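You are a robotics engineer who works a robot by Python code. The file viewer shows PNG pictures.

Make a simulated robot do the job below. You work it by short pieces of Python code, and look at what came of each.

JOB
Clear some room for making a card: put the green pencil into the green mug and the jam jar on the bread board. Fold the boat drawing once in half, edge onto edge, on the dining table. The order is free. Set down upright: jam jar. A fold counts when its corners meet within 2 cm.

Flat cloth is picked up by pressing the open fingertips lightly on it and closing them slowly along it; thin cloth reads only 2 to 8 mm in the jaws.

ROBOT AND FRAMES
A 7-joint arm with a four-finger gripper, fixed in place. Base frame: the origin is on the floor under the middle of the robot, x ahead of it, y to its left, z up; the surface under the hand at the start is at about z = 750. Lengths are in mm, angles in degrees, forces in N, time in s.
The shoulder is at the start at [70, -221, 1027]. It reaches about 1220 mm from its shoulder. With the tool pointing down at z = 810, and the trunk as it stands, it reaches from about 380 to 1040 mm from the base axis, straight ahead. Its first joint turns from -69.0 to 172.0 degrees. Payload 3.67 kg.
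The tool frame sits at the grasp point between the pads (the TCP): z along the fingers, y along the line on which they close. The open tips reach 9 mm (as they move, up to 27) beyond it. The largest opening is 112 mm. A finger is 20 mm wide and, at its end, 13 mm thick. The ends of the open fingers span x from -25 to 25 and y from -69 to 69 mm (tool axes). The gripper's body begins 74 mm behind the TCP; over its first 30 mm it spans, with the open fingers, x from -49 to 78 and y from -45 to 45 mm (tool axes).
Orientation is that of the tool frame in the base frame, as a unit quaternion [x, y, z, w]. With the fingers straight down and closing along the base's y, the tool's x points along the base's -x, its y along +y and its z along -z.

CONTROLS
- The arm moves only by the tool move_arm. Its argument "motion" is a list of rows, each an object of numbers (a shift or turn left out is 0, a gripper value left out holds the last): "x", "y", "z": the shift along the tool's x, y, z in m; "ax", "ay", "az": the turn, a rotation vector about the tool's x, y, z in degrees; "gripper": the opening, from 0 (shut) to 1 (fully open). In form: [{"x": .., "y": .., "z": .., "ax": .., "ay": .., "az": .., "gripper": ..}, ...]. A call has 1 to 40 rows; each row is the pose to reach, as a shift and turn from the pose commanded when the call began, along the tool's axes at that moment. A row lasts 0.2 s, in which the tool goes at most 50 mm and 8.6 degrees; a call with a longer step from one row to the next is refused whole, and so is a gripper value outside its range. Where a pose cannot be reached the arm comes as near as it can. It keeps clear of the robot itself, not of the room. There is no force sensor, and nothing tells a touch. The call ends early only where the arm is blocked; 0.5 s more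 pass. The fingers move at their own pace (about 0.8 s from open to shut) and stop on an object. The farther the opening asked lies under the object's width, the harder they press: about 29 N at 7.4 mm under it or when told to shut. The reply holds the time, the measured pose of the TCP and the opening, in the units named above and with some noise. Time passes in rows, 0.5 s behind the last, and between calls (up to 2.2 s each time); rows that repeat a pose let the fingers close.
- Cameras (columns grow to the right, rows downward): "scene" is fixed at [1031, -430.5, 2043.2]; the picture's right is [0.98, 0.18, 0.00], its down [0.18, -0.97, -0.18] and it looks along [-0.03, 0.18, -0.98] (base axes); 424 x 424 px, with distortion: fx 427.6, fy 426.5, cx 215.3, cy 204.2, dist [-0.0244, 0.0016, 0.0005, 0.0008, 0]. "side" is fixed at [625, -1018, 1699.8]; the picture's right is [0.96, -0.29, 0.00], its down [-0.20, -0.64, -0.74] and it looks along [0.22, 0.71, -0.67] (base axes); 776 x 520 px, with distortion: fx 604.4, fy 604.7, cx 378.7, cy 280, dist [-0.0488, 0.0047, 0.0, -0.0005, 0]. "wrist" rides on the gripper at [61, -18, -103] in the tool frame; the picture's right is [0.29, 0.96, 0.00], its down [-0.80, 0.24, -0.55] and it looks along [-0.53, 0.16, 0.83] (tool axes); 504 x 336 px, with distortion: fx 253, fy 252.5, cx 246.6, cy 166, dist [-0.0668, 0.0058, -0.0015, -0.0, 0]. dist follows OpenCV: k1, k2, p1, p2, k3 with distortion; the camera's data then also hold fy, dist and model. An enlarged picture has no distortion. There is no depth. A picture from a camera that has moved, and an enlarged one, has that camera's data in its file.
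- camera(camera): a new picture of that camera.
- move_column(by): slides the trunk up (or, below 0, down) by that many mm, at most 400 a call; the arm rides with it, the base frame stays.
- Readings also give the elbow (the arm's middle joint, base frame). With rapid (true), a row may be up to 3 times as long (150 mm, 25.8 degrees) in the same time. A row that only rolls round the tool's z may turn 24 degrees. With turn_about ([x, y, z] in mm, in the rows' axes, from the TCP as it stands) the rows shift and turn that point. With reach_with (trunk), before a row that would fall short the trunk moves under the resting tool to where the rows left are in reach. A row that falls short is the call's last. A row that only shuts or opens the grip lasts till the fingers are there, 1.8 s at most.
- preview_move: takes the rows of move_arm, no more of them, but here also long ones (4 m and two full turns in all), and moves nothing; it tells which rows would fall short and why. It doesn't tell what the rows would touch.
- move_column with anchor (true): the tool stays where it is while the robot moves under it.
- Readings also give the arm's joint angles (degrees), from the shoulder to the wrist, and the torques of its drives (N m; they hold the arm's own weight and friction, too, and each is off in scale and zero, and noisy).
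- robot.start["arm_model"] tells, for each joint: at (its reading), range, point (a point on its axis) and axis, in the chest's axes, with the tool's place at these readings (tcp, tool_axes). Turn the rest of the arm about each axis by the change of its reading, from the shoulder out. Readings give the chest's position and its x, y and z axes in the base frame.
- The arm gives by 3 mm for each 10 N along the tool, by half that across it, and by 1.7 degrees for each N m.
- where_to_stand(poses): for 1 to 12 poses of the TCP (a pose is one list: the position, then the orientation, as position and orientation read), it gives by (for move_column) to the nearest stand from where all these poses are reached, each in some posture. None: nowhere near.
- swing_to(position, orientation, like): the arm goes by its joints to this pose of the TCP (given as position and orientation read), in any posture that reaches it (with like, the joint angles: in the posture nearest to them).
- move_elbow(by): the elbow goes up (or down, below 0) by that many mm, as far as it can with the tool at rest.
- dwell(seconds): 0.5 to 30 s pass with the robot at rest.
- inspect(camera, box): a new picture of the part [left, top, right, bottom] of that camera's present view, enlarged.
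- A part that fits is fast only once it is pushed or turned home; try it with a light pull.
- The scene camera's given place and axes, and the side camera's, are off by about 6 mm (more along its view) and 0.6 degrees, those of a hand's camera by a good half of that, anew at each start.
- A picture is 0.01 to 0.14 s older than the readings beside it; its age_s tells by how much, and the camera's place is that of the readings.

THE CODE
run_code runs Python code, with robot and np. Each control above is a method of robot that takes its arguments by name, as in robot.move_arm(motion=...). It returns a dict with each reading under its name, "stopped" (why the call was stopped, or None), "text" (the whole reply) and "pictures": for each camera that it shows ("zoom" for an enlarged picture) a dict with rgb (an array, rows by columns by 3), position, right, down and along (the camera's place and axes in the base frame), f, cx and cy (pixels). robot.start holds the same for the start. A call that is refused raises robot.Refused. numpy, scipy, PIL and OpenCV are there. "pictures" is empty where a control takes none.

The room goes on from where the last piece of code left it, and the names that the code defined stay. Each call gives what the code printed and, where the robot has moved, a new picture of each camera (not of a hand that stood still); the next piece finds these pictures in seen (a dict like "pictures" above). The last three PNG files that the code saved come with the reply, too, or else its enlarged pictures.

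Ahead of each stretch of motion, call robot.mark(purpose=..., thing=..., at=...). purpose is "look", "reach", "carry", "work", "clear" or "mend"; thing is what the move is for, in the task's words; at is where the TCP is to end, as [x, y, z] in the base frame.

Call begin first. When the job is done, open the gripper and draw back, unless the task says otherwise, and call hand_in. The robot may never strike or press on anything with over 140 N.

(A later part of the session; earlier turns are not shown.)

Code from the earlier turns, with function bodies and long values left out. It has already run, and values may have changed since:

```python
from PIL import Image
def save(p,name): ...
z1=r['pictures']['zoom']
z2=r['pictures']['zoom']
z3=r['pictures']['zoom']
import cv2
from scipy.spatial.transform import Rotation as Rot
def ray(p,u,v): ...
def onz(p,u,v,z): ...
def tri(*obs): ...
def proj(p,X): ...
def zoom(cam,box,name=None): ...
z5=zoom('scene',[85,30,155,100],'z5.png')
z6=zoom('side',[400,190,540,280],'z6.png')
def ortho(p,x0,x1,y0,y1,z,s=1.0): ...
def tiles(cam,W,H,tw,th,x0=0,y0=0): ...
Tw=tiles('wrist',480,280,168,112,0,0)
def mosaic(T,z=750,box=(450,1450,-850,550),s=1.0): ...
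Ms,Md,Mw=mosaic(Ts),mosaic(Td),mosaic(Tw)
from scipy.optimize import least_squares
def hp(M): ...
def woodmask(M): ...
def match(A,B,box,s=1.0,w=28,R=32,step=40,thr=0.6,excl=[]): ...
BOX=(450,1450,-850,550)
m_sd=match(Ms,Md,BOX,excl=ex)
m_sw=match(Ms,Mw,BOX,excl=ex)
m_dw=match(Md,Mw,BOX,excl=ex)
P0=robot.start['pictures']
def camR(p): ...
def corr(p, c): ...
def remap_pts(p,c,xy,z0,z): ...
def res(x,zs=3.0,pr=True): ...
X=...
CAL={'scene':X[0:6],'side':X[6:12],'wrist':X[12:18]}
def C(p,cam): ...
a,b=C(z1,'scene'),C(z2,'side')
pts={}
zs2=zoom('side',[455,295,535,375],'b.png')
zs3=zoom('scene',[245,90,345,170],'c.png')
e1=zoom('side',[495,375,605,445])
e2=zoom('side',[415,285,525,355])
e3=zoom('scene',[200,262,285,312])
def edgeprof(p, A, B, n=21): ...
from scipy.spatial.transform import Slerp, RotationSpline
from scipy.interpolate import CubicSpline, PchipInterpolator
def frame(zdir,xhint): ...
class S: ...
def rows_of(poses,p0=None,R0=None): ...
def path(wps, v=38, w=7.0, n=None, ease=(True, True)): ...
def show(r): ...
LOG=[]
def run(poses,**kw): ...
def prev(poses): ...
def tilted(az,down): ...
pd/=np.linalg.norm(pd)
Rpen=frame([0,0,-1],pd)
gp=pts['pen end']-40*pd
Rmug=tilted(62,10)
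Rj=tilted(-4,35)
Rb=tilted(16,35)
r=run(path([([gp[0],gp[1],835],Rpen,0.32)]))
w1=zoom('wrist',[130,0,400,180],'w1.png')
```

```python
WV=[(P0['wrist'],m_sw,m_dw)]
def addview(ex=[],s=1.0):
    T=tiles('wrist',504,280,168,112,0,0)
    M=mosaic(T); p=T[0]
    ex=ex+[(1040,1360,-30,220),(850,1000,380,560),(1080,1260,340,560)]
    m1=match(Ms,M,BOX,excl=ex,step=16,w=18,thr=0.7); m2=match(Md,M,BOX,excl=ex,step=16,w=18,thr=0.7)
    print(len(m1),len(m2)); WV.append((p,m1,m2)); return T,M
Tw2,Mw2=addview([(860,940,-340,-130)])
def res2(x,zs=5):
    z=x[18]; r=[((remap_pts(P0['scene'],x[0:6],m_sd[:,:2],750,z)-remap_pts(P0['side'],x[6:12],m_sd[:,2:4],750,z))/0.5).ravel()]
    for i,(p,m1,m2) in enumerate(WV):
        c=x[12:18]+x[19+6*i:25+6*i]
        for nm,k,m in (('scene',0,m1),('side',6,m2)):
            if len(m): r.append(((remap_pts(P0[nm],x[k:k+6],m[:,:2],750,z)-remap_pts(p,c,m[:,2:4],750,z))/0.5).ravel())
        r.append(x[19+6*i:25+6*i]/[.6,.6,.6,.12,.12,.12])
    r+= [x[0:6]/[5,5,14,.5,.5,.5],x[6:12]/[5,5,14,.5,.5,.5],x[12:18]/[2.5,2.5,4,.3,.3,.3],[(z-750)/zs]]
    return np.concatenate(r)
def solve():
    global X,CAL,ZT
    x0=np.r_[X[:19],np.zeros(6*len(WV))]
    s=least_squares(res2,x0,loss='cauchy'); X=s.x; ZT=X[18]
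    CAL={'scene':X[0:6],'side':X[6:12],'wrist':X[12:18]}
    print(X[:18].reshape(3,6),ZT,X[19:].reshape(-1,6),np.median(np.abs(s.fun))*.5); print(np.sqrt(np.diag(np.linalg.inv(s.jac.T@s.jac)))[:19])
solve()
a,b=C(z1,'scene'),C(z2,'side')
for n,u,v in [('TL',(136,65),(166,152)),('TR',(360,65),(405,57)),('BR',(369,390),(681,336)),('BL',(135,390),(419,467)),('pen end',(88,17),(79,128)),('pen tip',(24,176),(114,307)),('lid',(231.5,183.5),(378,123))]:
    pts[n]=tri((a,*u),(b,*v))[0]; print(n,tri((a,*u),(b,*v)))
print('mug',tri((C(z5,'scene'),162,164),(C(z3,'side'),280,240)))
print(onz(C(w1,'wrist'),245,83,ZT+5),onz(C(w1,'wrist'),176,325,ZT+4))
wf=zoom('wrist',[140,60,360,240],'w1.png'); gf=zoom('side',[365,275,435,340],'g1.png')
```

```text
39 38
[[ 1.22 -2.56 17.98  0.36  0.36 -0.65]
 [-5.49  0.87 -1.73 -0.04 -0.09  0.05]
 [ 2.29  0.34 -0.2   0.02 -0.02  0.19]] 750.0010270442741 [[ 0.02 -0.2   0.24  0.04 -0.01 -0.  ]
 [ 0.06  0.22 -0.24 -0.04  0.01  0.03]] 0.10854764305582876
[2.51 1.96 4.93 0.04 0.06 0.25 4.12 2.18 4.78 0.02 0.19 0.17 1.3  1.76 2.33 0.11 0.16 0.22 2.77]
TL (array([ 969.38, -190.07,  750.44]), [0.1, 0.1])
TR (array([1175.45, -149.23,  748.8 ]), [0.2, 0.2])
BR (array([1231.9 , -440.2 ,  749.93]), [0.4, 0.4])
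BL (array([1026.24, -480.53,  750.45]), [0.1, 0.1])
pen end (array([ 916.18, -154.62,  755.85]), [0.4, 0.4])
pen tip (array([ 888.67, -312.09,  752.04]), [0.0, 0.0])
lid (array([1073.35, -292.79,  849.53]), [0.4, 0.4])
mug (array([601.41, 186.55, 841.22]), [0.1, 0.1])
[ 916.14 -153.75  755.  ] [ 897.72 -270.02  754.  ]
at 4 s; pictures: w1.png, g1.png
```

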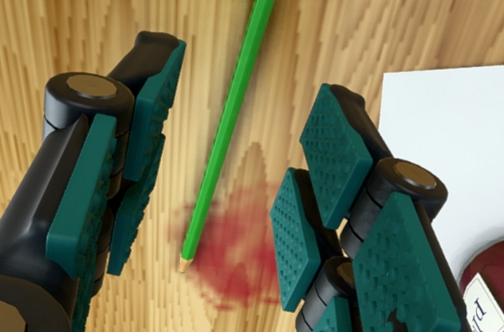

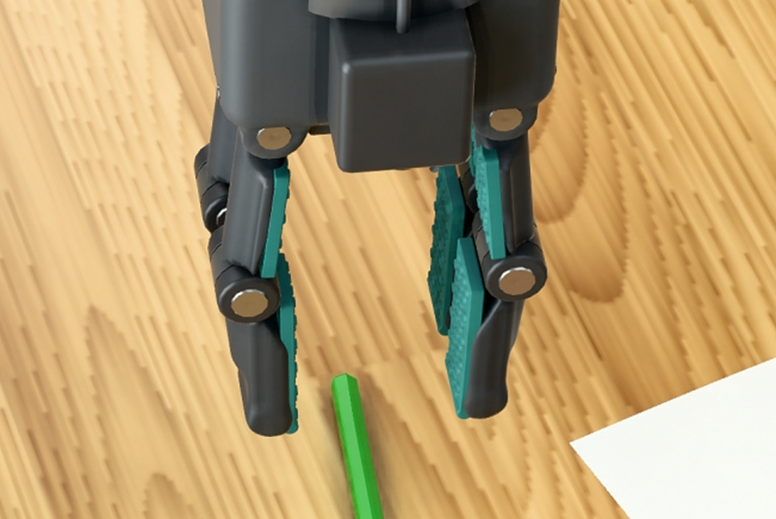

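```python
def toolplane(p,u,v,r,xt):
    R=Rot.from_quat(r['orientation']); o,d=ray(p,u,v); o=R.inv().apply(o-np.array(r['position'])); d=R.inv().apply(d)
    return o+d*(xt-o[0])/d[0]
for n,uv in dict(bl=(273,138),br=(506,119),ml=(249,302),mr=(517,279),tl=(291,432),tr=(462,417),tlo=(255,433),tro=(500,410)).items():
    print(n,toolplane(C(gf,'side'),*uv,r,-25))
for n,uv in dict(ml=(93,87),mr=(415,175),tl=(186,43),tr=(326,84),pl=(152,106),pr=(374,166)).items():
    print(n,toolplane(C(wf,'wrist'),*uv,r,25))
print('open')
pw=C(P0['wrist'],'wrist')
for n,uv in dict(ml=(17,96),mr=(441,205),tl=(129,70),tr=(360,138),bl=(99,240),br=(400,291)).items():
    print(n,toolplane(pw,*uv,robot.start,25))
```

```text
bl [-25.   -28.1  -74.61]
br [-25.    28.37 -74.52]
ml [-25.   -33.44 -19.87]
mr [-25.    33.56 -19.86]
tl [-25.   -22.31  28.  ]
tr [-25.    21.58  28.05]
tlo [-25.   -31.52  27.19]
tro [-25.    31.31  26.71]
ml [ 25.   -33.26 -23.96]
mr [ 25.    31.76 -24.35]
tl [ 25.   -20.66  18.34]
tr [25.   19.08 18.64]
pl [ 25.   -22.2  -25.25]
pr [ 25.    22.37 -25.31]
open
ml [ 25.   -71.41 -38.08]
mr [ 25.   68.6 -38.9]
tl [ 25.   -57.54   7.71]
tr [25.   52.98  4.84]
bl [ 25.   -29.75 -77.36]
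br [ 25.    27.97 -77.01]
at 4 s; pictures: none, as the robot has not moved
```

```python
def tipz(o):
    s=(o/2-15.2)/55; return -28+55*np.sqrt(1-s*s)
robot.mark(purpose='reach',thing='green pencil',at=[909.5,-193.6,777.5])
pg=np.array([911.0,-193.3,776.6])
ps=path([(pg,Rpen,0.2)],v=20)
ps+=[(pg,Rpen,0.1),(pg,Rpen,0.0),(pg,Rpen,0.0)]
r=run(ps)
w1=zoom('wrist',[140,40,360,220],'w1.png'); g1=zoom('side',[360,305,450,395],'g1.png')
```

```text
t 6.2 pos [910.0, -195.3, 776.0] err [-1.  -2.  -0.6] rot err [ 0.01  0.16 -0.  ] open 7.3 stopped None
  joints [123.5, -4.7, -3.4, 74.3, 7.2, -49.5, 97.2] tau [63.08, 0.99, -2.29, -17.5, -0.07, -0.06, -0.24] elbow [521.0, -178.7, 1282.1] chest z 1028.4
["joints allow a turn about the tool's z of: [90.0, -310.0]"]
at 6 s; pictures: scene, wrist, side, w1.png, g1.png
```

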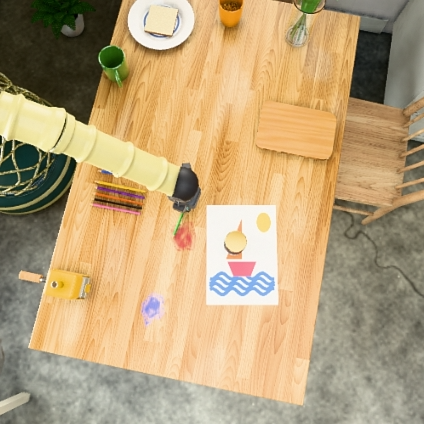

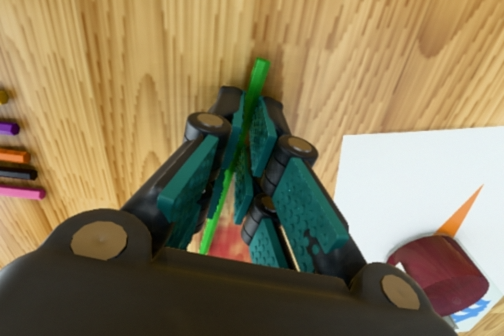

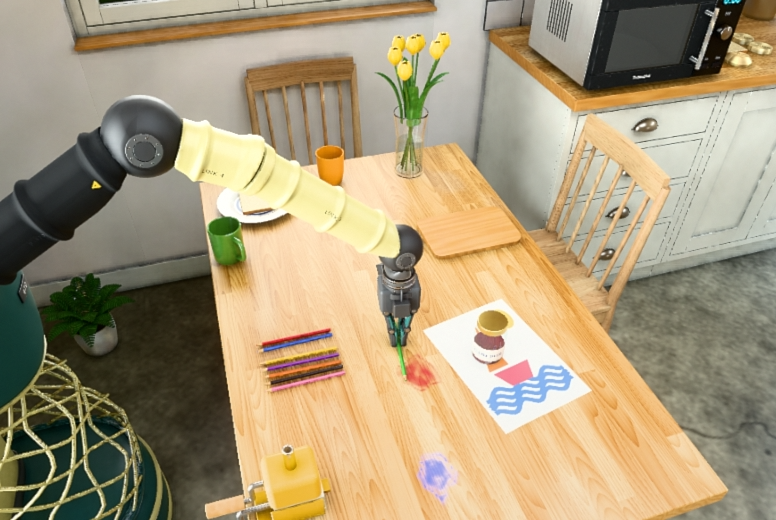

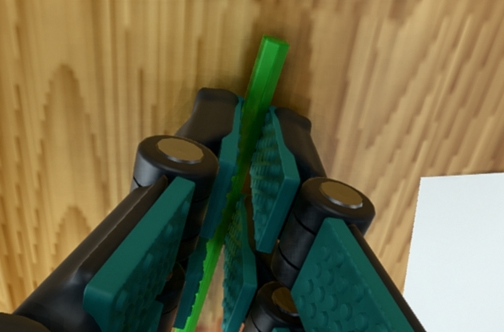

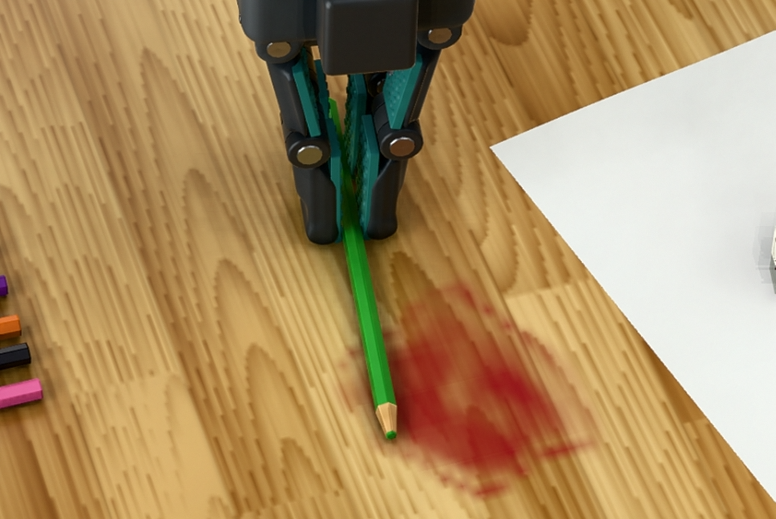

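```python
Tw3,Mw3=addview([(860,940,-340,-130)]); solve()
mug=tri((C(z5,'scene'),162,164),(C(z3,'side'),280,240))[0]; print(mug)
Rmug=tilted(62,12); tipT=np.array([-119,0,22.5]); hd=np.array([np.cos(np.radians(62)),np.sin(np.radians(62)),0])
tip_in=np.array([mug[0],mug[1],763])-12*hd
p_in=tip_in-Rmug.apply(tipT); p_over=p_in+[0,0,105]+4*hd
sl=Slerp([0,1],Rot.concatenate([Rpen,Rmug]))
ps=path([(pg+[-3,5,45],Rpen,0),([770,-30,950],sl(.55),0),(p_over,Rmug,0)])
print(len(ps),np.array([p+R.apply(tipT) for p,R,g in ps]))
robot.mark(purpose='carry',thing='green pencil',at=[float(v) for v in p_in])
r=run(ps)
w1=zoom('wrist',[120,60,390,280],'w1.png'); g1=zoom('side',[150,130,300,280],'g1.png'); g2=zoom('scene',[50,5,150,105],'g2.png')
```

```text
18 7
[[ 1.91 -2.42 15.7   0.36  0.36 -0.66]
 [-4.96  1.   -4.05 -0.04 -0.09  0.05]
 [ 3.16  0.49 -0.37 -0.01 -0.02  0.15]] 749.2950676007881 [[ 0.02 -0.16  0.19  0.07 -0.    0.03]
 [-0.23 -0.12  0.09  0.    0.01  0.06]
 [ 1.14  0.55 -0.39 -0.1  -0.01 -0.08]] 0.11539409435818015
[2.44 1.87 4.56 0.04 0.06 0.24 4.   2.18 4.29 0.02 0.18 0.16 1.23 1.77 2.35 0.11 0.15 0.22 2.76]
[601.19 187.41 840.71]
17 [[ 890.29 -309.65  770.14]
 [ 887.27 -304.85  800.17]
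 [ 876.82 -289.76  813.4 ]
 [ 859.3  -265.45  825.13]
 [ 836.93 -234.13  835.13]
 [ 811.88 -198.03  843.12]
 [ 786.35 -159.39  848.86]
 [ 762.5  -120.47  852.06]
 [ 741.73  -84.38  853.73]
 [ 721.35  -49.41  856.43]
 [ 700.91  -13.37  859.25]
 [ 680.41   23.68  862.  ]
 [ 659.83   61.65  864.46]
 [ 639.15  100.48  866.42]
 [ 618.36  140.07  867.68]
 [ 603.16  169.29  868.02]
 [ 597.44  180.34  868.  ]]
t 10.1 pos [598.6, 181.4, 988.9] err [-0.12 -1.36 -0.18] rot err [-0.17  0.3  -0.02] open 7.3 stopped None
  joints [103.3, 34.0, 77.7, 131.9, 10.9, 33.7, 91.4] tau [45.86, -1.45, 15.07, -3.99, -0.79, -0.17, -0.31] elbow [509.9, -485.1, 1121.5] chest z 1027.1
["joints allow a turn about the tool's z of: [160.0, -230.0]"]
at 10 s; pictures: scene, wrist, side, w1.png, g1.png, g2.png
```

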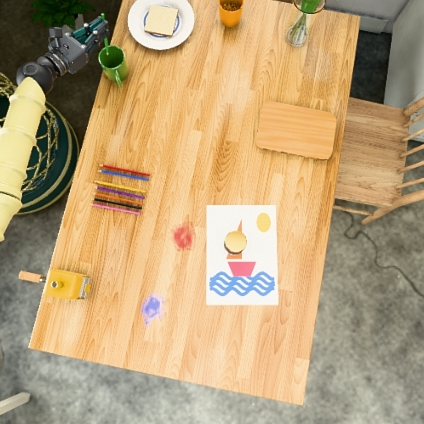

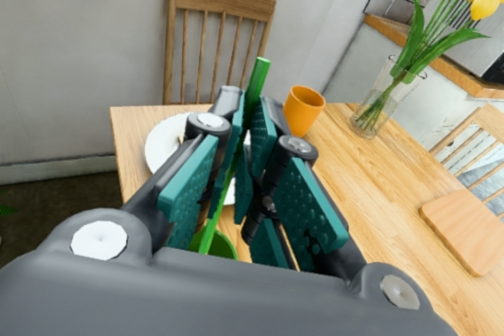

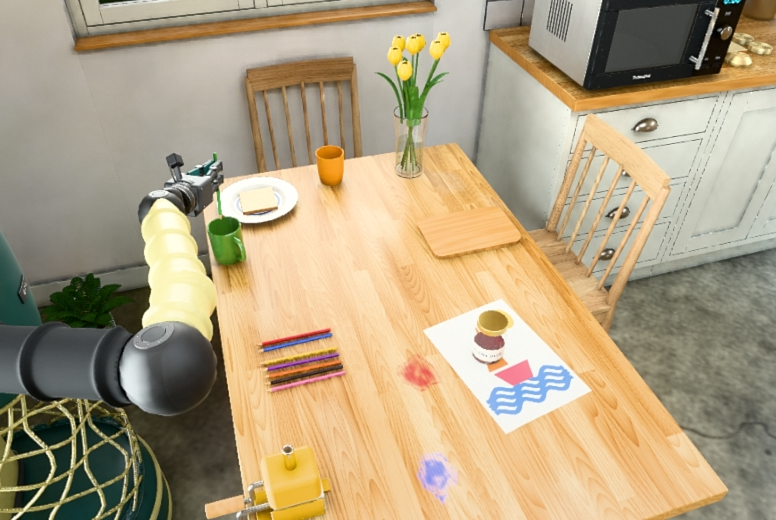

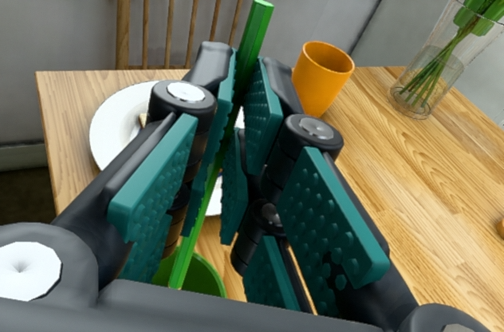

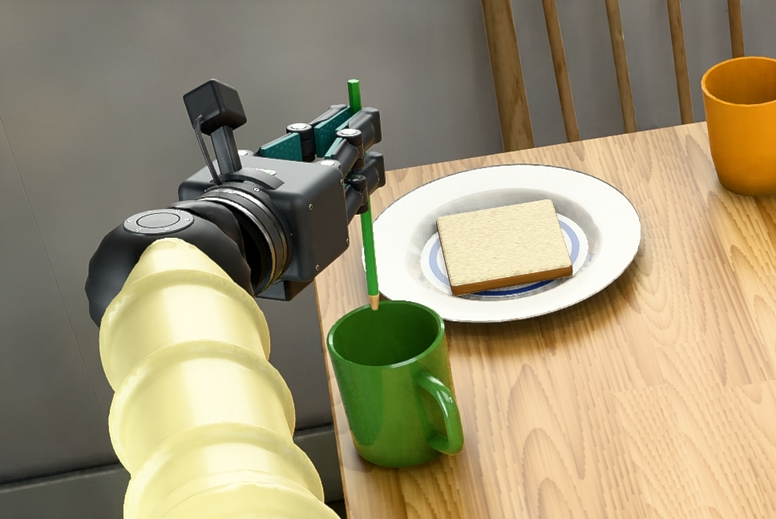

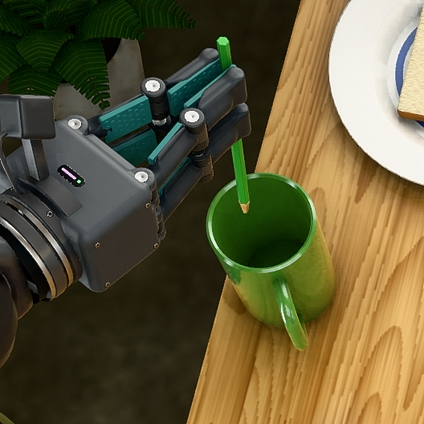

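```python
t=tri((C(g1,'side'),375,311),(C(g2,'scene'),246,214)); print(t, t[0]-mug)
assert np.linalg.norm((t[0]-mug)[:2])<16
robot.mark(purpose='carry',thing='green pencil',at=[float(v) for v in p_in])
r=run(path([(p_in,Rmug,0)],v=24))
robot.mark(purpose='clear',thing='green pencil',at=[float(v) for v in p_in])
r=run([(p_in,Rmug,.12),(p_in,Rmug,.3)])
g1=zoom('side',[150,150,300,300],'g1.png'); g2=zoom('scene',[60,15,160,115],'g2.png')
```

```text
(array([597.71, 177.69, 867.26]), [0.7, 0.7]) [-3.48 -9.71 26.54]
t 11.6 pos [595.1, 177.9, 884.4] err [-1.74 -1.32  0.32] rot err [-0.21  0.37 -0.07] open 7.3 stopped None
  joints [90.4, 34.2, 76.5, 131.1, -1.6, 35.1, 90.4] tau [46.69, -0.84, 15.71, 0.84, -0.75, -0.2, -0.25] elbow [520.1, -487.0, 1021.7] chest z 1027.1
["joints allow a turn about the tool's z of: [170.0, -220.0]"]
t 12.6 pos [595.4, 178.3, 884.3] err [-1.44 -0.92  0.22] rot err [-0.17  0.3  -0.02] open 33.8 stopped None
  joints [90.3, 34.1, 76.6, 131.1, -1.6, 35.1, 90.4] tau [45.76, -0.63, 14.73, 1.28, -0.85, -0.09, -0.2] elbow [520.1, -487.0, 1021.7] chest z 1027.1
["joints allow a turn about the tool's z of: [170.0, -220.0]"]
at 13 s; pictures: scene, wrist, side, g1.png, g2.png
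```

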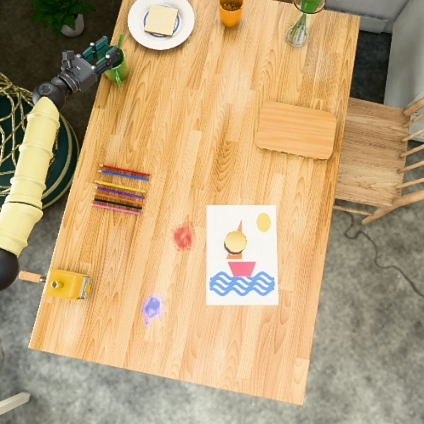

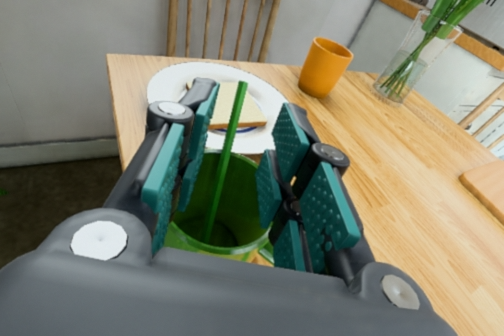

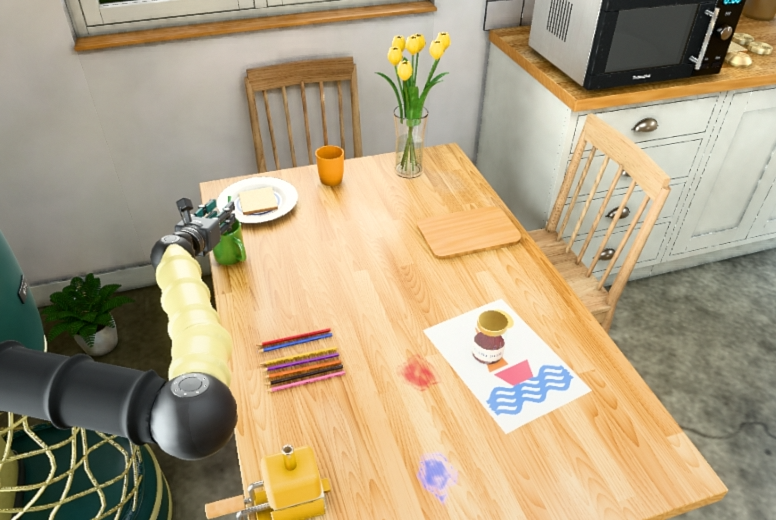

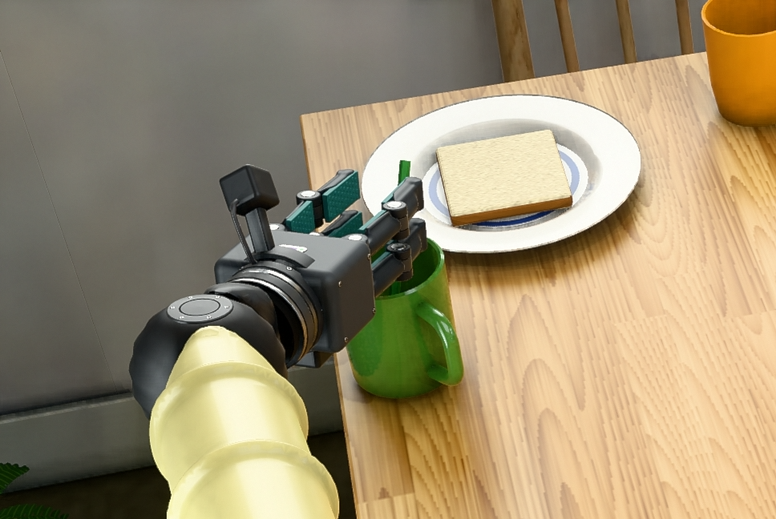

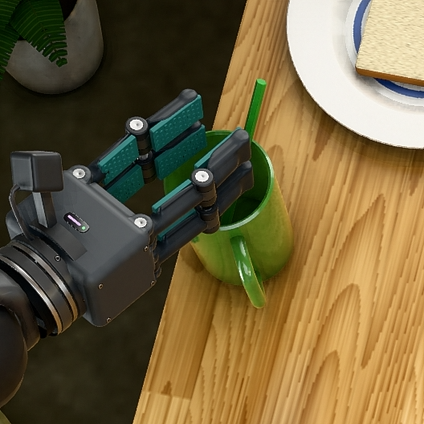

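```python
A,B=C(zs3,'scene'),C(z6,'side')
for z in (760,763,766,769,772):
    ia,_=ortho(A,1070,1350,0,200,z,0.5); ib,_=ortho(B,1070,1350,0,200,z,0.5)
    ha,hb=hp(ia)[70:330,80:480],hp(ib)[70:330,80:480]
    ha=cv2.GaussianBlur(ha,(0,0),2);hb=cv2.GaussianBlur(hb,(0,0),2)
    print(z,np.corrcoef(ha.ravel(),hb.ravel())[0,1])
ia,_=ortho(A,1070,1350,0,200,766,0.5); ib,_=ortho(B,1070,1350,0,200,766,0.5)
Image.fromarray(np.hstack([ia,ib])).save('a.png')
q=C(zs2,'side'); jar=tri((C(z1,'scene'),231.5,183.5),(q,374,169))[0]; print('lid',jar)
dd=(jar-q['position'])@q['along']; print('lid d',201*dd/q['f'],'body d',222*(dd+35)/q['f'])
Rj=tilted(-4,30); zj=Rj.apply([0,0,1]); hj=np.array([np.cos(np.radians(-4)),np.sin(np.radians(-4)),0])
pj=np.array([jar[0],jar[1],806])-3*hj+[1.3,1,0]
pre=pj-85*zj
sl=Slerp([0,1],Rot.concatenate([Rmug,Rj]))
robot.mark(purpose='reach',thing='jam jar',at=[float(v) for v in pj])
ps=path([(p_in-40*Rmug.apply([0,0,1])+[5,0,25],Rmug,.35),([760,-130,935],sl(.6),.8),(pre,Rj,1.0)])
r=run(ps)
w1=zoom('wrist',[100,20,400,260],'w1.png')
```

```text
760 0.45723809880007266
763 0.9838924108657774
766 0.41617504441025915
769 -0.33237305378144294
772 -0.39774233232526607
lid [1074.52 -292.94  847.7 ]
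lid d 61.042950291052364 body d 69.40910653867286
t 17.2 pos [998.0, -287.6, 848.5] err [-1.39 -1.01  0.  ] rot err [ 0.09  0.09 -0.05] open 112.0 stopped None
  joints [103.4, 45.3, 62.9, 93.1, 34.0, 45.5, 85.6] tau [55.66, -3.95, 17.69, -4.69, -0.81, -0.1, -0.19] elbow [449.4, -568.3, 1098.6] chest z 1027.1
["joints allow a turn about the tool's z of: [130.0, -310.0]"]
at 17 s; pictures: scene, wrist, side, a.png, w1.png
```

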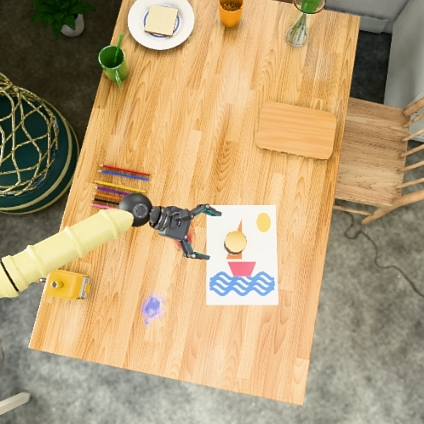

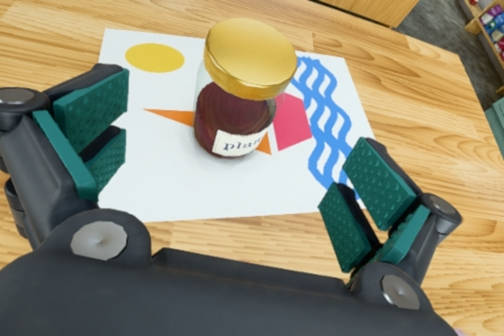

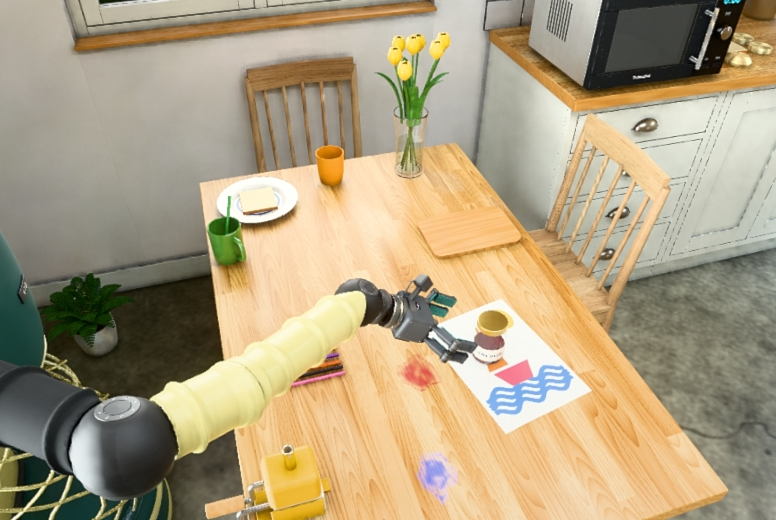

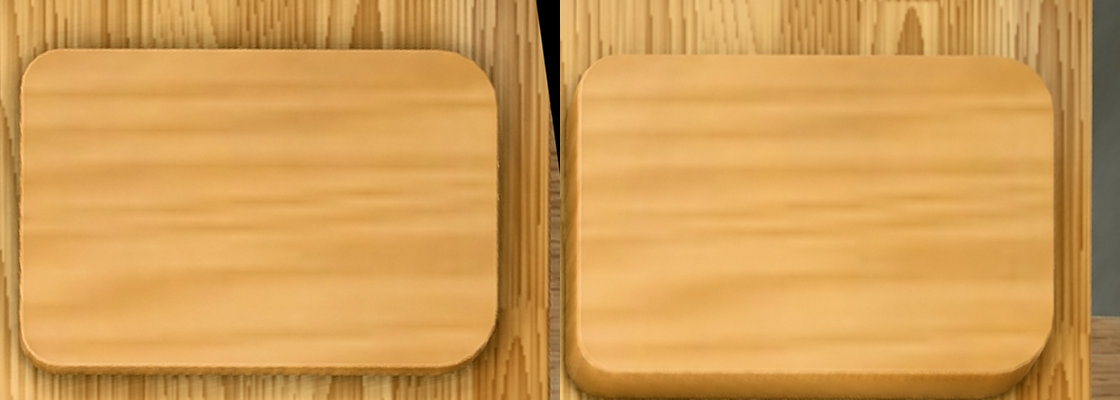

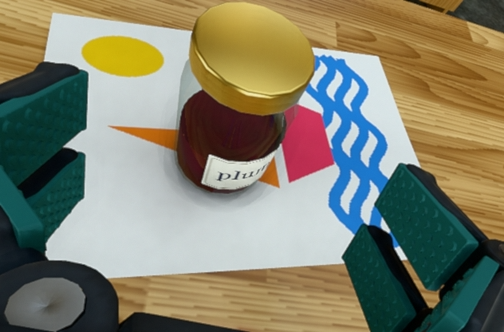

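```python
Tw4,Mw4=addview([(860,940,-340,-130)]); solve()
a,b=C(z1,'scene'),C(z2,'side')
for n,u,v in [('TL',(136,65),(166,152)),('TR',(360,65),(405,57)),('BR',(369,390),(681,336)),('BL',(135,390),(419,467))]:
    pts[n]=tri((a,*u),(b,*v))[0]; print(n,pts[n])
print(onz(C(w1,'wrist'),52.5,13,ZT+.4),onz(C(w1,'wrist'),379,57,ZT+.4))
jar=tri((a,231.5,183.5),(C(zs2,'side'),374,169))[0]; print(jar,onz(C(w1,'wrist'),252,45,jar[2]))
pj=np.array([jar[0],jar[1],804])-3*hj+[1.3,1,0]
robot.mark(purpose='reach',thing='jam jar',at=[float(v) for v in pj])
ps=path([(pj,Rj,0.9)],v=24)+[(pj,Rj,.75),(pj,Rj,.6),(pj,Rj,.42)]
r=run(ps)
g1=zoom('side',[420,280,550,390],'g1.png')
```

```text
259 279
[[-259.07 -332.25  853.52    0.     -0.     -0.  ]
 [-235.51 -336.64 1026.59    0.     -0.      0.  ]
 [-196.49   50.99 -432.58   -0.     -0.      0.  ]] 1264.3331958051492 [[ -0.07   0.25 391.36  -0.    -0.    -0.  ]
 [ -1.98  -0.38  78.19   0.    -0.     0.  ]
 [  0.05  35.45  27.9   -0.     0.     0.  ]
 [  1.79   0.06  -0.02  -0.     0.     0.  ]] 0.00029443713018251216
[1.14 1.22 2.87 0.5  0.5  0.5  0.9  1.34 3.37 0.5  0.5  0.5  0.99 0.55 2.02 0.3  0.3  0.3  2.08]
TL [ 688.56   -3.51 1264.33]
TR [ 688.58   -3.51 1264.33]
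BR [ 688.58   -3.54 1264.33]
BL [ 688.56   -3.54 1264.33]
[ 687.54   -2.27 1264.73] [ 687.31   -1.11 1264.73]
[ 688.57   -3.52 1264.34] [ 687.93   -1.71 1264.34]
t 23.3 pos [687.5, -3.7, 803.1] err [ 0.63 -1.39 -0.9 ] rot err [-0.01  0.1  -0.11] open 47.0 stopped None
  joints [97.4, 28.7, 67.2, 129.0, 25.8, 92.2, 113.5] tau [47.79, -0.86, 14.29, -0.39, -1.11, 0.6, -0.26] elbow [539.3, -442.6, 1074.3] chest z 1028.4
["joints allow a turn about the tool's z of: [140.0, -190.0]"]
at 23 s; pictures: scene, wrist, side, g1.png
```

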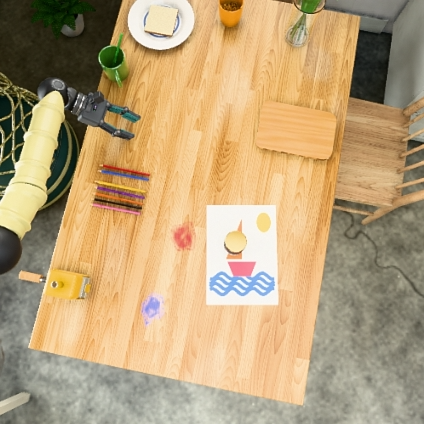

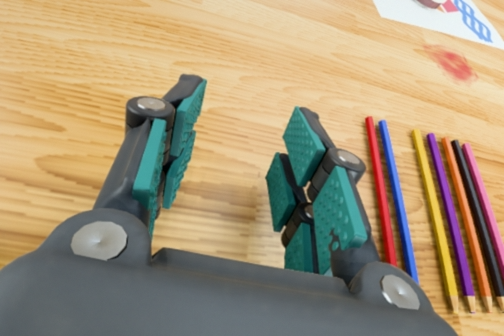

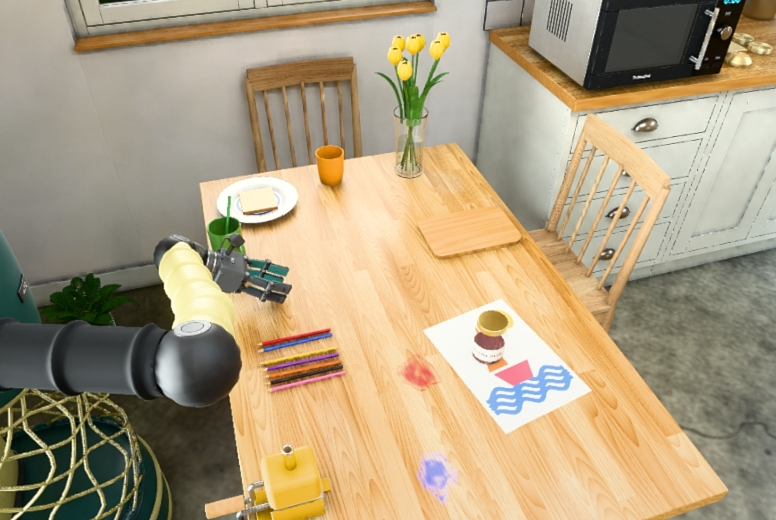

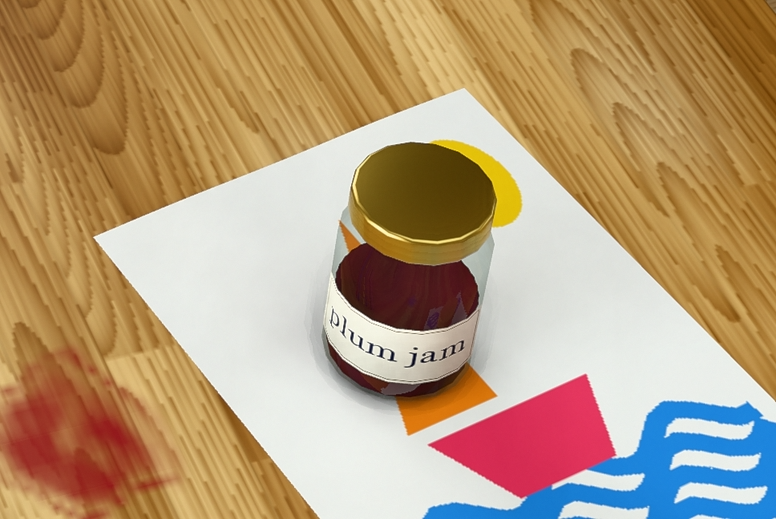

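```python
Xgood=np.array([1.91,-2.42,15.7,0.36,0.36,-0.66,-4.96,1.,-4.05,-0.04,-0.09,0.05,3.16,0.49,-0.37,-0.01,-0.02,0.15,749.3])
X=Xgood.copy(); ZT=X[18]; CAL={'scene':X[0:6],'side':X[6:12],'wrist':X[12:18]}
# drop wrong matches of the last view
p,m1,m2=WV[-1]
def dev(nm,m,p): return np.linalg.norm(remap_pts(P0[nm],CAL[nm],m[:,:2],750,ZT)-remap_pts(p,CAL['wrist'],m[:,2:4],750,ZT),axis=1)
d1,d2=dev('scene',m1,p),dev('side',m2,p); print(np.percentile(d1,[10,50,90,100]),np.percentile(d2,[10,50,90,100]))
near=lambda m:np.linalg.norm(m[:,2:4]-p['position'][:2],axis=1)<450
WV[-1]=(p,m1[(d1<8)&near(m1)],m2[(d2<8)&near(m2)]); print(len(WV[-1][1]),len(WV[-1][2]))
def res3(x):
    r=res2(x); n=19; 
    return r
def solve():
    global X,CAL,ZT
    x0=np.r_[X[:19],np.zeros(6*len(WV))]
    lo=x0-np.r_[np.tile([15,15,15,1,1,1],3),10,np.tile([4,4,4,.6,.6,.6],len(WV))]; hi=2*x0-lo
    s=least_squares(res2,x0,loss='soft_l1',bounds=(lo,hi))
    print(s.x[:18].reshape(3,6),s.x[18],s.x[19:].reshape(-1,6),np.median(np.abs(s.fun))*.5)
    return s.x
Xn=solve()
g2=zoom('scene',[85,30,155,100],'g2.png'); g3=zoom('scene',[80,150,160,230],'g3.png')
print('mug rim now',onz(C(g2,'scene'),162,164,840.7))
```

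```text
[ 2.76  3.52  4.29 39.24] [ 2.75  3.67  5.64 40.23]
200 200
[[-1.09 -7.72 26.29  0.37  0.36 -0.82]
 [-5.85 -4.16  9.75 -0.03 -0.21 -0.07]
 [ 1.31  0.78 -5.87 -0.02  0.08 -0.02]] 756.6860542386629 [[-0.41 -0.1   4.    0.08 -0.    0.06]
 [-1.02 -0.37 -0.2  -0.03  0.01  0.07]
 [ 0.75  0.16 -2.15 -0.06  0.08 -0.6 ]
 [ 0.69  0.34 -0.2   0.01 -0.08  0.18]] 0.11780050239178763
mug rim now [601.01 187.53 840.7 ]
at 23 s; pictures: g2.png, g3.png
```

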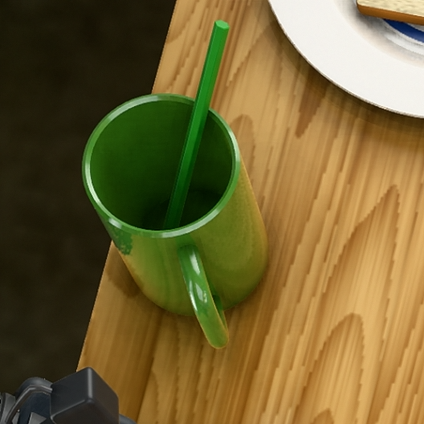

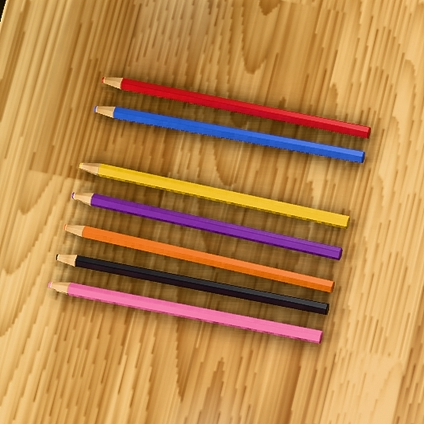

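```python
Tw5,Mw5=addview([(860,940,-340,-130)])
def angres(pa,ca,pb,cb,m,z):
    P=np.c_[remap_pts(pa,ca,m[:,:2],750,z),np.full(len(m),z)]
    q=corr(pb,cb); d=(P-q['position'])@np.linalg.inv(camR(q)).T
    d0=(np.c_[m[:,2:4],np.full(len(m),750.)]-pb['position'])@np.linalg.inv(camR(pb)).T
    dist=np.linalg.norm(d0,axis=1)[:,None]
    return (d/np.linalg.norm(d,axis=1)[:,None]-d0/dist)*dist
def parts(x):
    z=x[18]; out=[angres(P0['scene'],x[0:6],P0['side'],x[6:12],m_sd,z)]
    for i,(p,m1,m2) in enumerate(WV):
        c=x[12:18]+x[19+6*i:25+6*i]
        out+=[angres(P0['scene'],x[0:6],p,c,m1,z),angres(P0['side'],x[6:12],p,c,m2,z)]
    return out
def fit():
    x=np.r_[Xgood,np.zeros(6*len(WV))]; keep=[np.linalg.norm(e,axis=1)<7 for e in parts(x)]
    for th in (1.5,0.6,0.4,0.4):
        def f(x):
            return np.concatenate([(e[k]/0.3).ravel() for e,k in zip(parts(x),keep)]+[x[0:6]/[5,5,14,.5,.5,.5],x[6:12]/[5,5,14,.5,.5,.5],x[12:18]/[2.5,2.5,4,.3,.3,.3],[(x[18]-750)/5],(x[19:].reshape(-1,6)/[.6,.6,.6,.1,.1,.1]).ravel()])
        s=least_squares(f,x); x=s.x; keep=[np.linalg.norm(e,axis=1)<th for e in parts(x)]
    print([(int(k.sum()),len(k)) for k in keep]); print(x[:18].reshape(3,6),x[18]); print(x[19:].reshape(-1,6)); print(np.sqrt(np.diag(np.linalg.inv(s.jac.T@s.jac)))[:19])
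    return x
Xn=fit()
def measure(Xn):
    a,b=corr(z1,Xn[0:6]),corr(z2,Xn[6:12]); o={}
    for n,u,v in [('TL',(136,65),(166,152)),('TR',(360,65),(405,57)),('BR',(369,390),(681,336)),('BL',(135,390),(419,467))]:
        o[n]=tri((a,*u),(b,*v))[0]
    o['jar']=tri((a,231.5,183.5),(corr(zs2,Xn[6:12]),374,169))[0]
    return o
print(measure(Xn)); print(measure(Xgood))
```

```text
194 173
[(237, 287), (75, 96), (67, 88), (15, 39), (15, 38), (7, 18), (5, 7), (133, 200), (141, 200), (115, 194), (110, 173)]
[[ 2.22 -4.3  15.12  0.34  0.37 -0.79]
 [-3.53 -0.38 -3.6  -0.04 -0.18 -0.04]
 [ 3.88  0.28 -1.29 -0.03  0.02  0.11]] 750.1887593569597
[[-0.04  0.05  0.11  0.08  0.04 -0.03]
 [-0.7  -0.46 -0.29  0.02  0.   -0.01]
 [ 0.45  0.29 -0.58 -0.06 -0.   -0.07]
 [ 0.62  0.14  0.72  0.04 -0.    0.09]
 [-0.1  -0.01  0.02 -0.09 -0.03  0.04]]
[0.89 0.89 1.64 0.02 0.03 0.07 1.13 0.87 1.74 0.01 0.05 0.05 0.38 0.35 0.99 0.05 0.05 0.08 0.98]
{'TL': array([ 970.15, -188.55,  750.61]), 'TR': array([1176.6 , -147.12,  748.97]), 'BR': array([1233.85, -438.63,  750.12]), 'BL': array([1027.8 , -479.54,  750.65]), 'jar': array([1074.8 , -291.23,  848.59])}
{'TL': array([ 970.04, -190.  ,  749.8 ]), 'TR': array([1176.57, -149.03,  748.14]), 'BR': array([1233.2 , -440.65,  749.22]), 'BL': array([1027.06, -481.1 ,  749.77]), 'jar': array([1074.51, -292.91,  847.74])}
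at 23 s; pictures: 127_zoom.png, 128_zoom.png, 129_zoom.png
```

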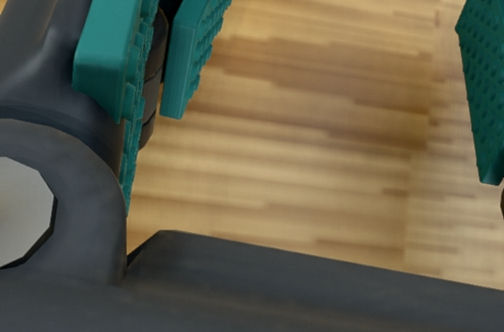

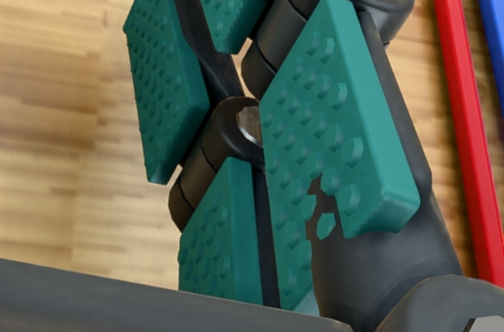

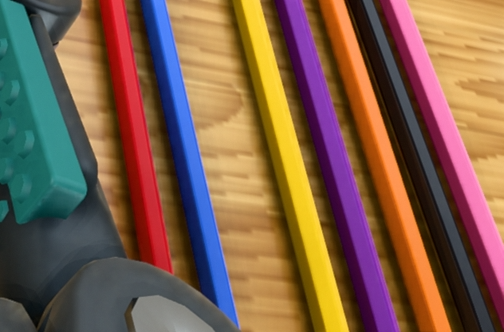

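```python
X=Xn.copy(); ZT=X[18]; CAL={'scene':X[0:6],'side':X[6:12],'wrist':X[12:18]}; pts.update(measure(X))
pj=np.array([1073.0,-290.0,805.0]); pre=pj-np.array([85,-6,-35])
ps=path([([860,-215,845],Rj,.95),(pre,Rj,1.0),(pj,Rj,0.95)],v=36)
print(np.array([p for p,R,g in ps])[-9:])
robot.mark(purpose='mend',thing='jam jar',at=[988.,-284.,840.])
k=[i for i,q in enumerate(ps) if q[0][0]<995][-1]
r=run(path([([860,-215,842],Rj,.95),(pre,Rj,1.0)],v=38))
robot.mark(purpose='reach',thing='jam jar',at=[float(v) for v in pj])
r=run(path([(pj,Rj,0.9)],v=26)+[(pj,Rj,.75),(pj,Rj,.6),(pj,Rj,.42)])
g1=zoom('side',[420,280,550,390],'g1.png')
```

```text
[[ 849.32 -206.59  844.87]
 [ 876.78 -227.76  844.89]
 [ 907.48 -249.4   844.2 ]
 [ 940.22 -268.41  842.9 ]
 [ 973.51 -281.23  841.01]
 [1006.24 -286.06  836.66]
 [1039.38 -288.9   823.15]
 [1063.79 -289.91  810.07]
 [1073.   -290.    805.  ]]
t 26.5 pos [987.9, -286.0, 840.8] err [-0.1 -2.   0.8] rot err [-0.01  0.1  -0.11] open 110.5 stopped None
  joints [103.3, 45.8, 62.5, 94.6, 32.5, 46.0, 87.0] tau [55.09, -4.0, 17.8, -4.45, -0.91, -0.11, -0.2] elbow [451.5, -573.2, 1097.6] chest z 1026.0
["joints allow a turn about the tool's z of: [130.0, -300.0]"]
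t 29.8 pos [1073.6, -291.5, 804.2] err [ 0.6 -1.5 -0.8] rot err [-0.21  0.26  0.03] open 65.2 stopped None
  joints [98.3, 38.4, 62.9, 78.5, 35.3, 37.9, 83.7] tau [63.43, -1.75, 16.33, -7.36, -0.93, -0.27, -0.22] elbow [495.4, -520.9, 1070.5] chest z 1027.5
["joints allow a turn about the tool's z of: [140.0, -360.0]"]
at 30 s; pictures: scene, wrist, side, g1.png
```

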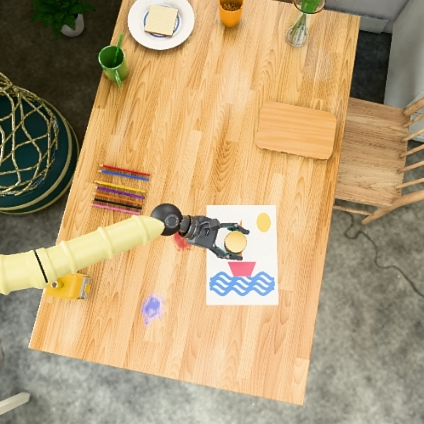

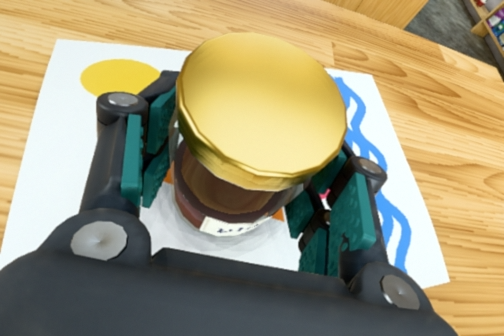

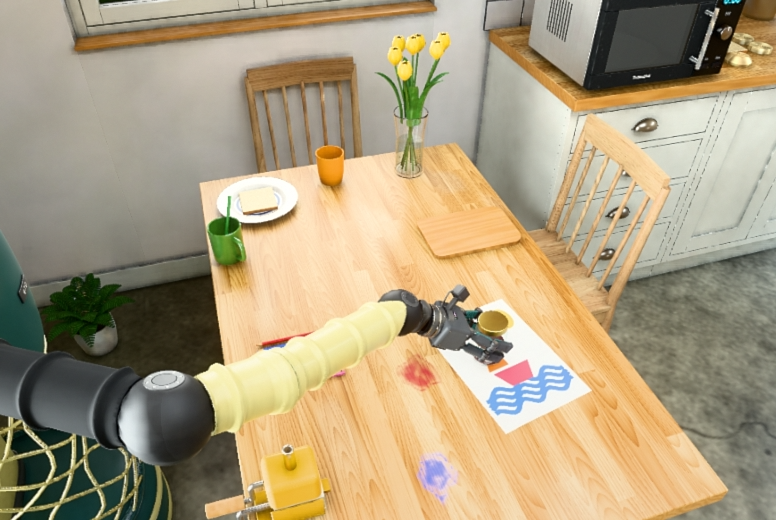

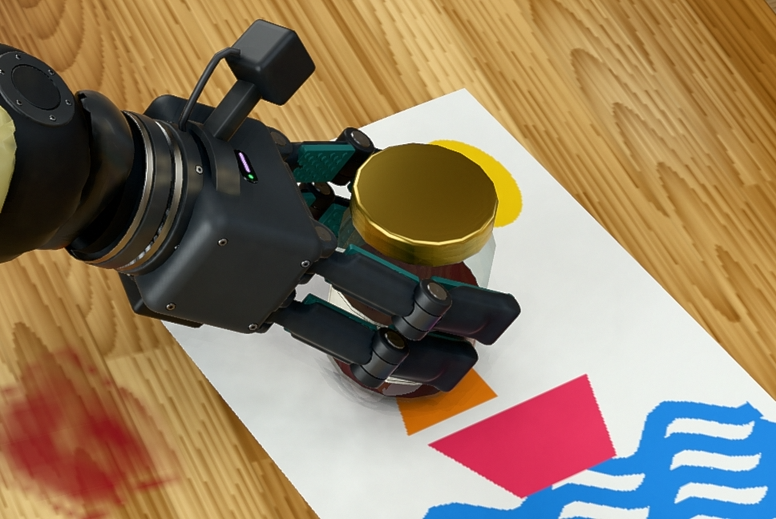

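```python
Rb=tilted(15,30); pb=np.array([1188.,96.,818.5]); sl=Slerp([0,1],Rot.concatenate([Rj,Rb]))
ps=path([(pj+[2,6,40],Rj,.42),([1135,-100,872],sl(.5),.42),(pb+[-2,-6,40],Rb,.42),(pb+[0,0,5],Rb,.42)],v=32)+[(pb,Rb,.42)]
t=prev(ps)
assert 'would fall short' not in t['text']
robot.mark(purpose='carry',thing='jam jar',at=[float(v) for v in pb])
r=run(ps)
g1=zoom('side',[410,170,540,280],'g1.png'); g2=zoom('scene',[190,190,300,320],'g2.png')
```

```text
every row is in reach
t 33.7 pos [1186.3, 94.4, 818.1] err [-1.7 -1.6 -0.4] rot err [-0.06 -0.01 -0.18] open 65.2 stopped None
  joints [91.2, -0.1, 66.1, 36.1, 68.2, 24.4, 48.9] tau [74.2, -0.32, 9.41, -9.88, -0.49, -1.42, -0.3] elbow [590.4, -187.5, 1024.5] chest z 1027.7
["joints allow a turn about the tool's z of: [150.0, -220.0]"]
at 34 s; pictures: scene, wrist, side, g1.png, g2.png
```

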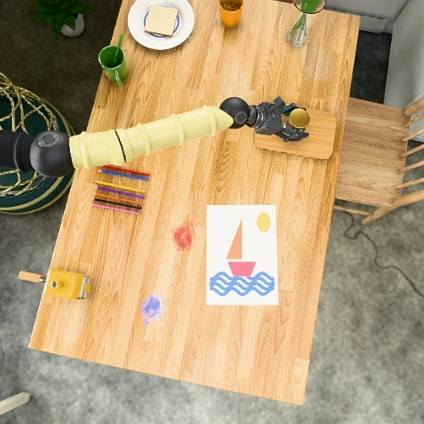

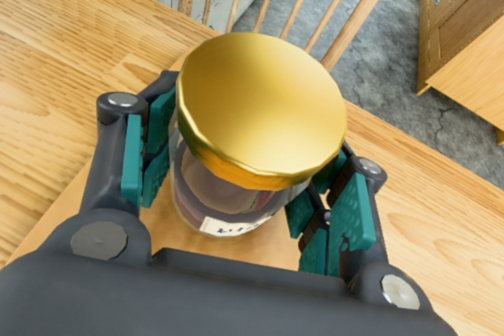

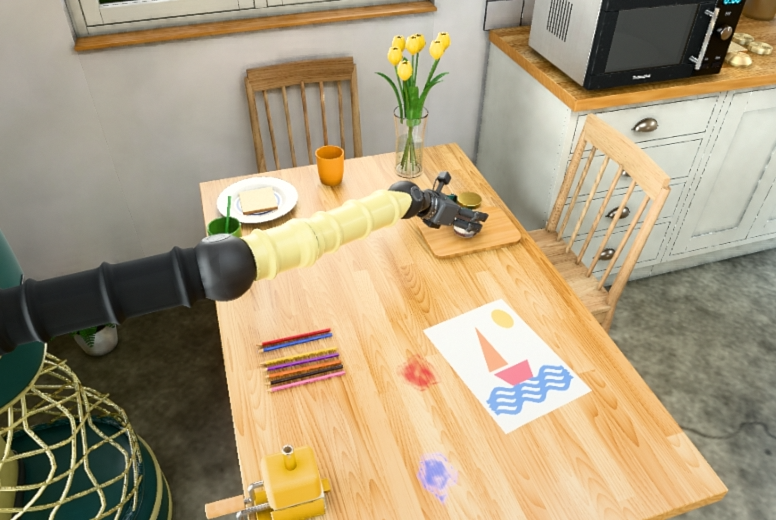

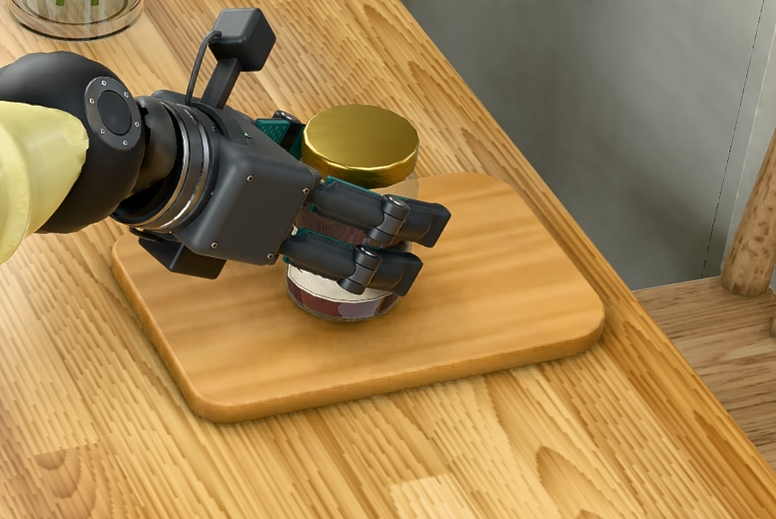

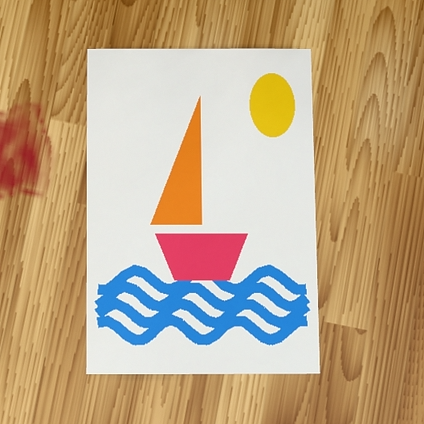

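```python
e1=zoom('side',[410,285,610,445],'a.png')
e2=zoom('side',[495,375,605,445],'b.png')
e3=zoom('scene',[195,195,295,315])
for i,j in [('BL','BR'),('TL','BL'),('BR','TR'),('TR','TL')]:
    print(i,j,edgeprof(C(e1,'side'),pts[i],pts[j]));print('     ',edgeprof(C(e3,'scene'),pts[i],pts[j]))
print(pts)
```

```text
BL BR [-0.1 -0.3 -0.6 -0.8 -0.9 -1.  -1.  -0.6 -0.6 -0.3 -0.2 -0.  -0.  -0.1 -0.  -0.  -0.  -0.  -0.   0.1  0.1]
      [ 0.2  0.2  0.2  0.2  0.3  0.3  0.2  0.3  0.3  0.1  0.1  0.1 -0.3 -0.4 -0.3 -0.3 -0.3 -0.3 -0.3 -0.3 -0.3]
TL BL [1.1 1.  0.9 1.1 0.8 1.  0.9 0.8 0.9 1.  1.  1.  1.  0.7 0.8 0.8 0.7 0.6 0.8 0.6 0.6]
      [0.4 0.4 0.4 0.9 0.7 0.8 0.7 0.7 0.7 0.6 0.6 0.5 0.5 0.4 0.4 0.4 0.3 0.3 0.2 0.2 0.2]
BR TR [-0.6 -0.8 -0.7 -0.8 -0.8 -1.  -0.9 -0.8 -1.1 -1.  -1.1 -1.3 -1.2 -1.3 -1.1 -1.2 -1.4 -1.4 -1.5 -1.5 -1.6]
      [-0.3 -0.7 -0.4 -0.4 -0.5 -0.8 -0.6 -0.8 -0.7 -1.  -0.8 -0.6 -0.9 -0.6 -1.  -0.7 -1.1 -1.1 -1.2 -1.  -1.3]
TR TL [-0.2  0.4  0.6  1.1  1.3  1.6  1.5  1.3  0.9  0.8  0.7  0.4  0.5  0.7  0.8  0.8  0.8  0.8  0.7  0.3  0.2]
      [0.2 0.2 0.3 0.3 0.4 0.4 0.4 0.4 0.4 0.4 0.4 0.4 0.4 0.4 0.4 0.4 0.5 0.5 0.5 0.5 0.4]
{'TL': array([ 970.15, -188.55,  750.61]), 'TR': array([1176.6 , -147.12,  748.97]), 'BR': array([1233.85, -438.63,  750.12]), 'BL': array([1027.8 , -479.54,  750.65]), 'pen end': array([ 916.18, -154.62,  755.85]), 'pen tip': array([ 888.67, -312.09,  752.04]), 'lid': array([1073.35, -292.79,  849.53]), 'jar': array([1074.8 , -291.23,  848.59])}
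at 34 s; pictures: a.png, b.png
```

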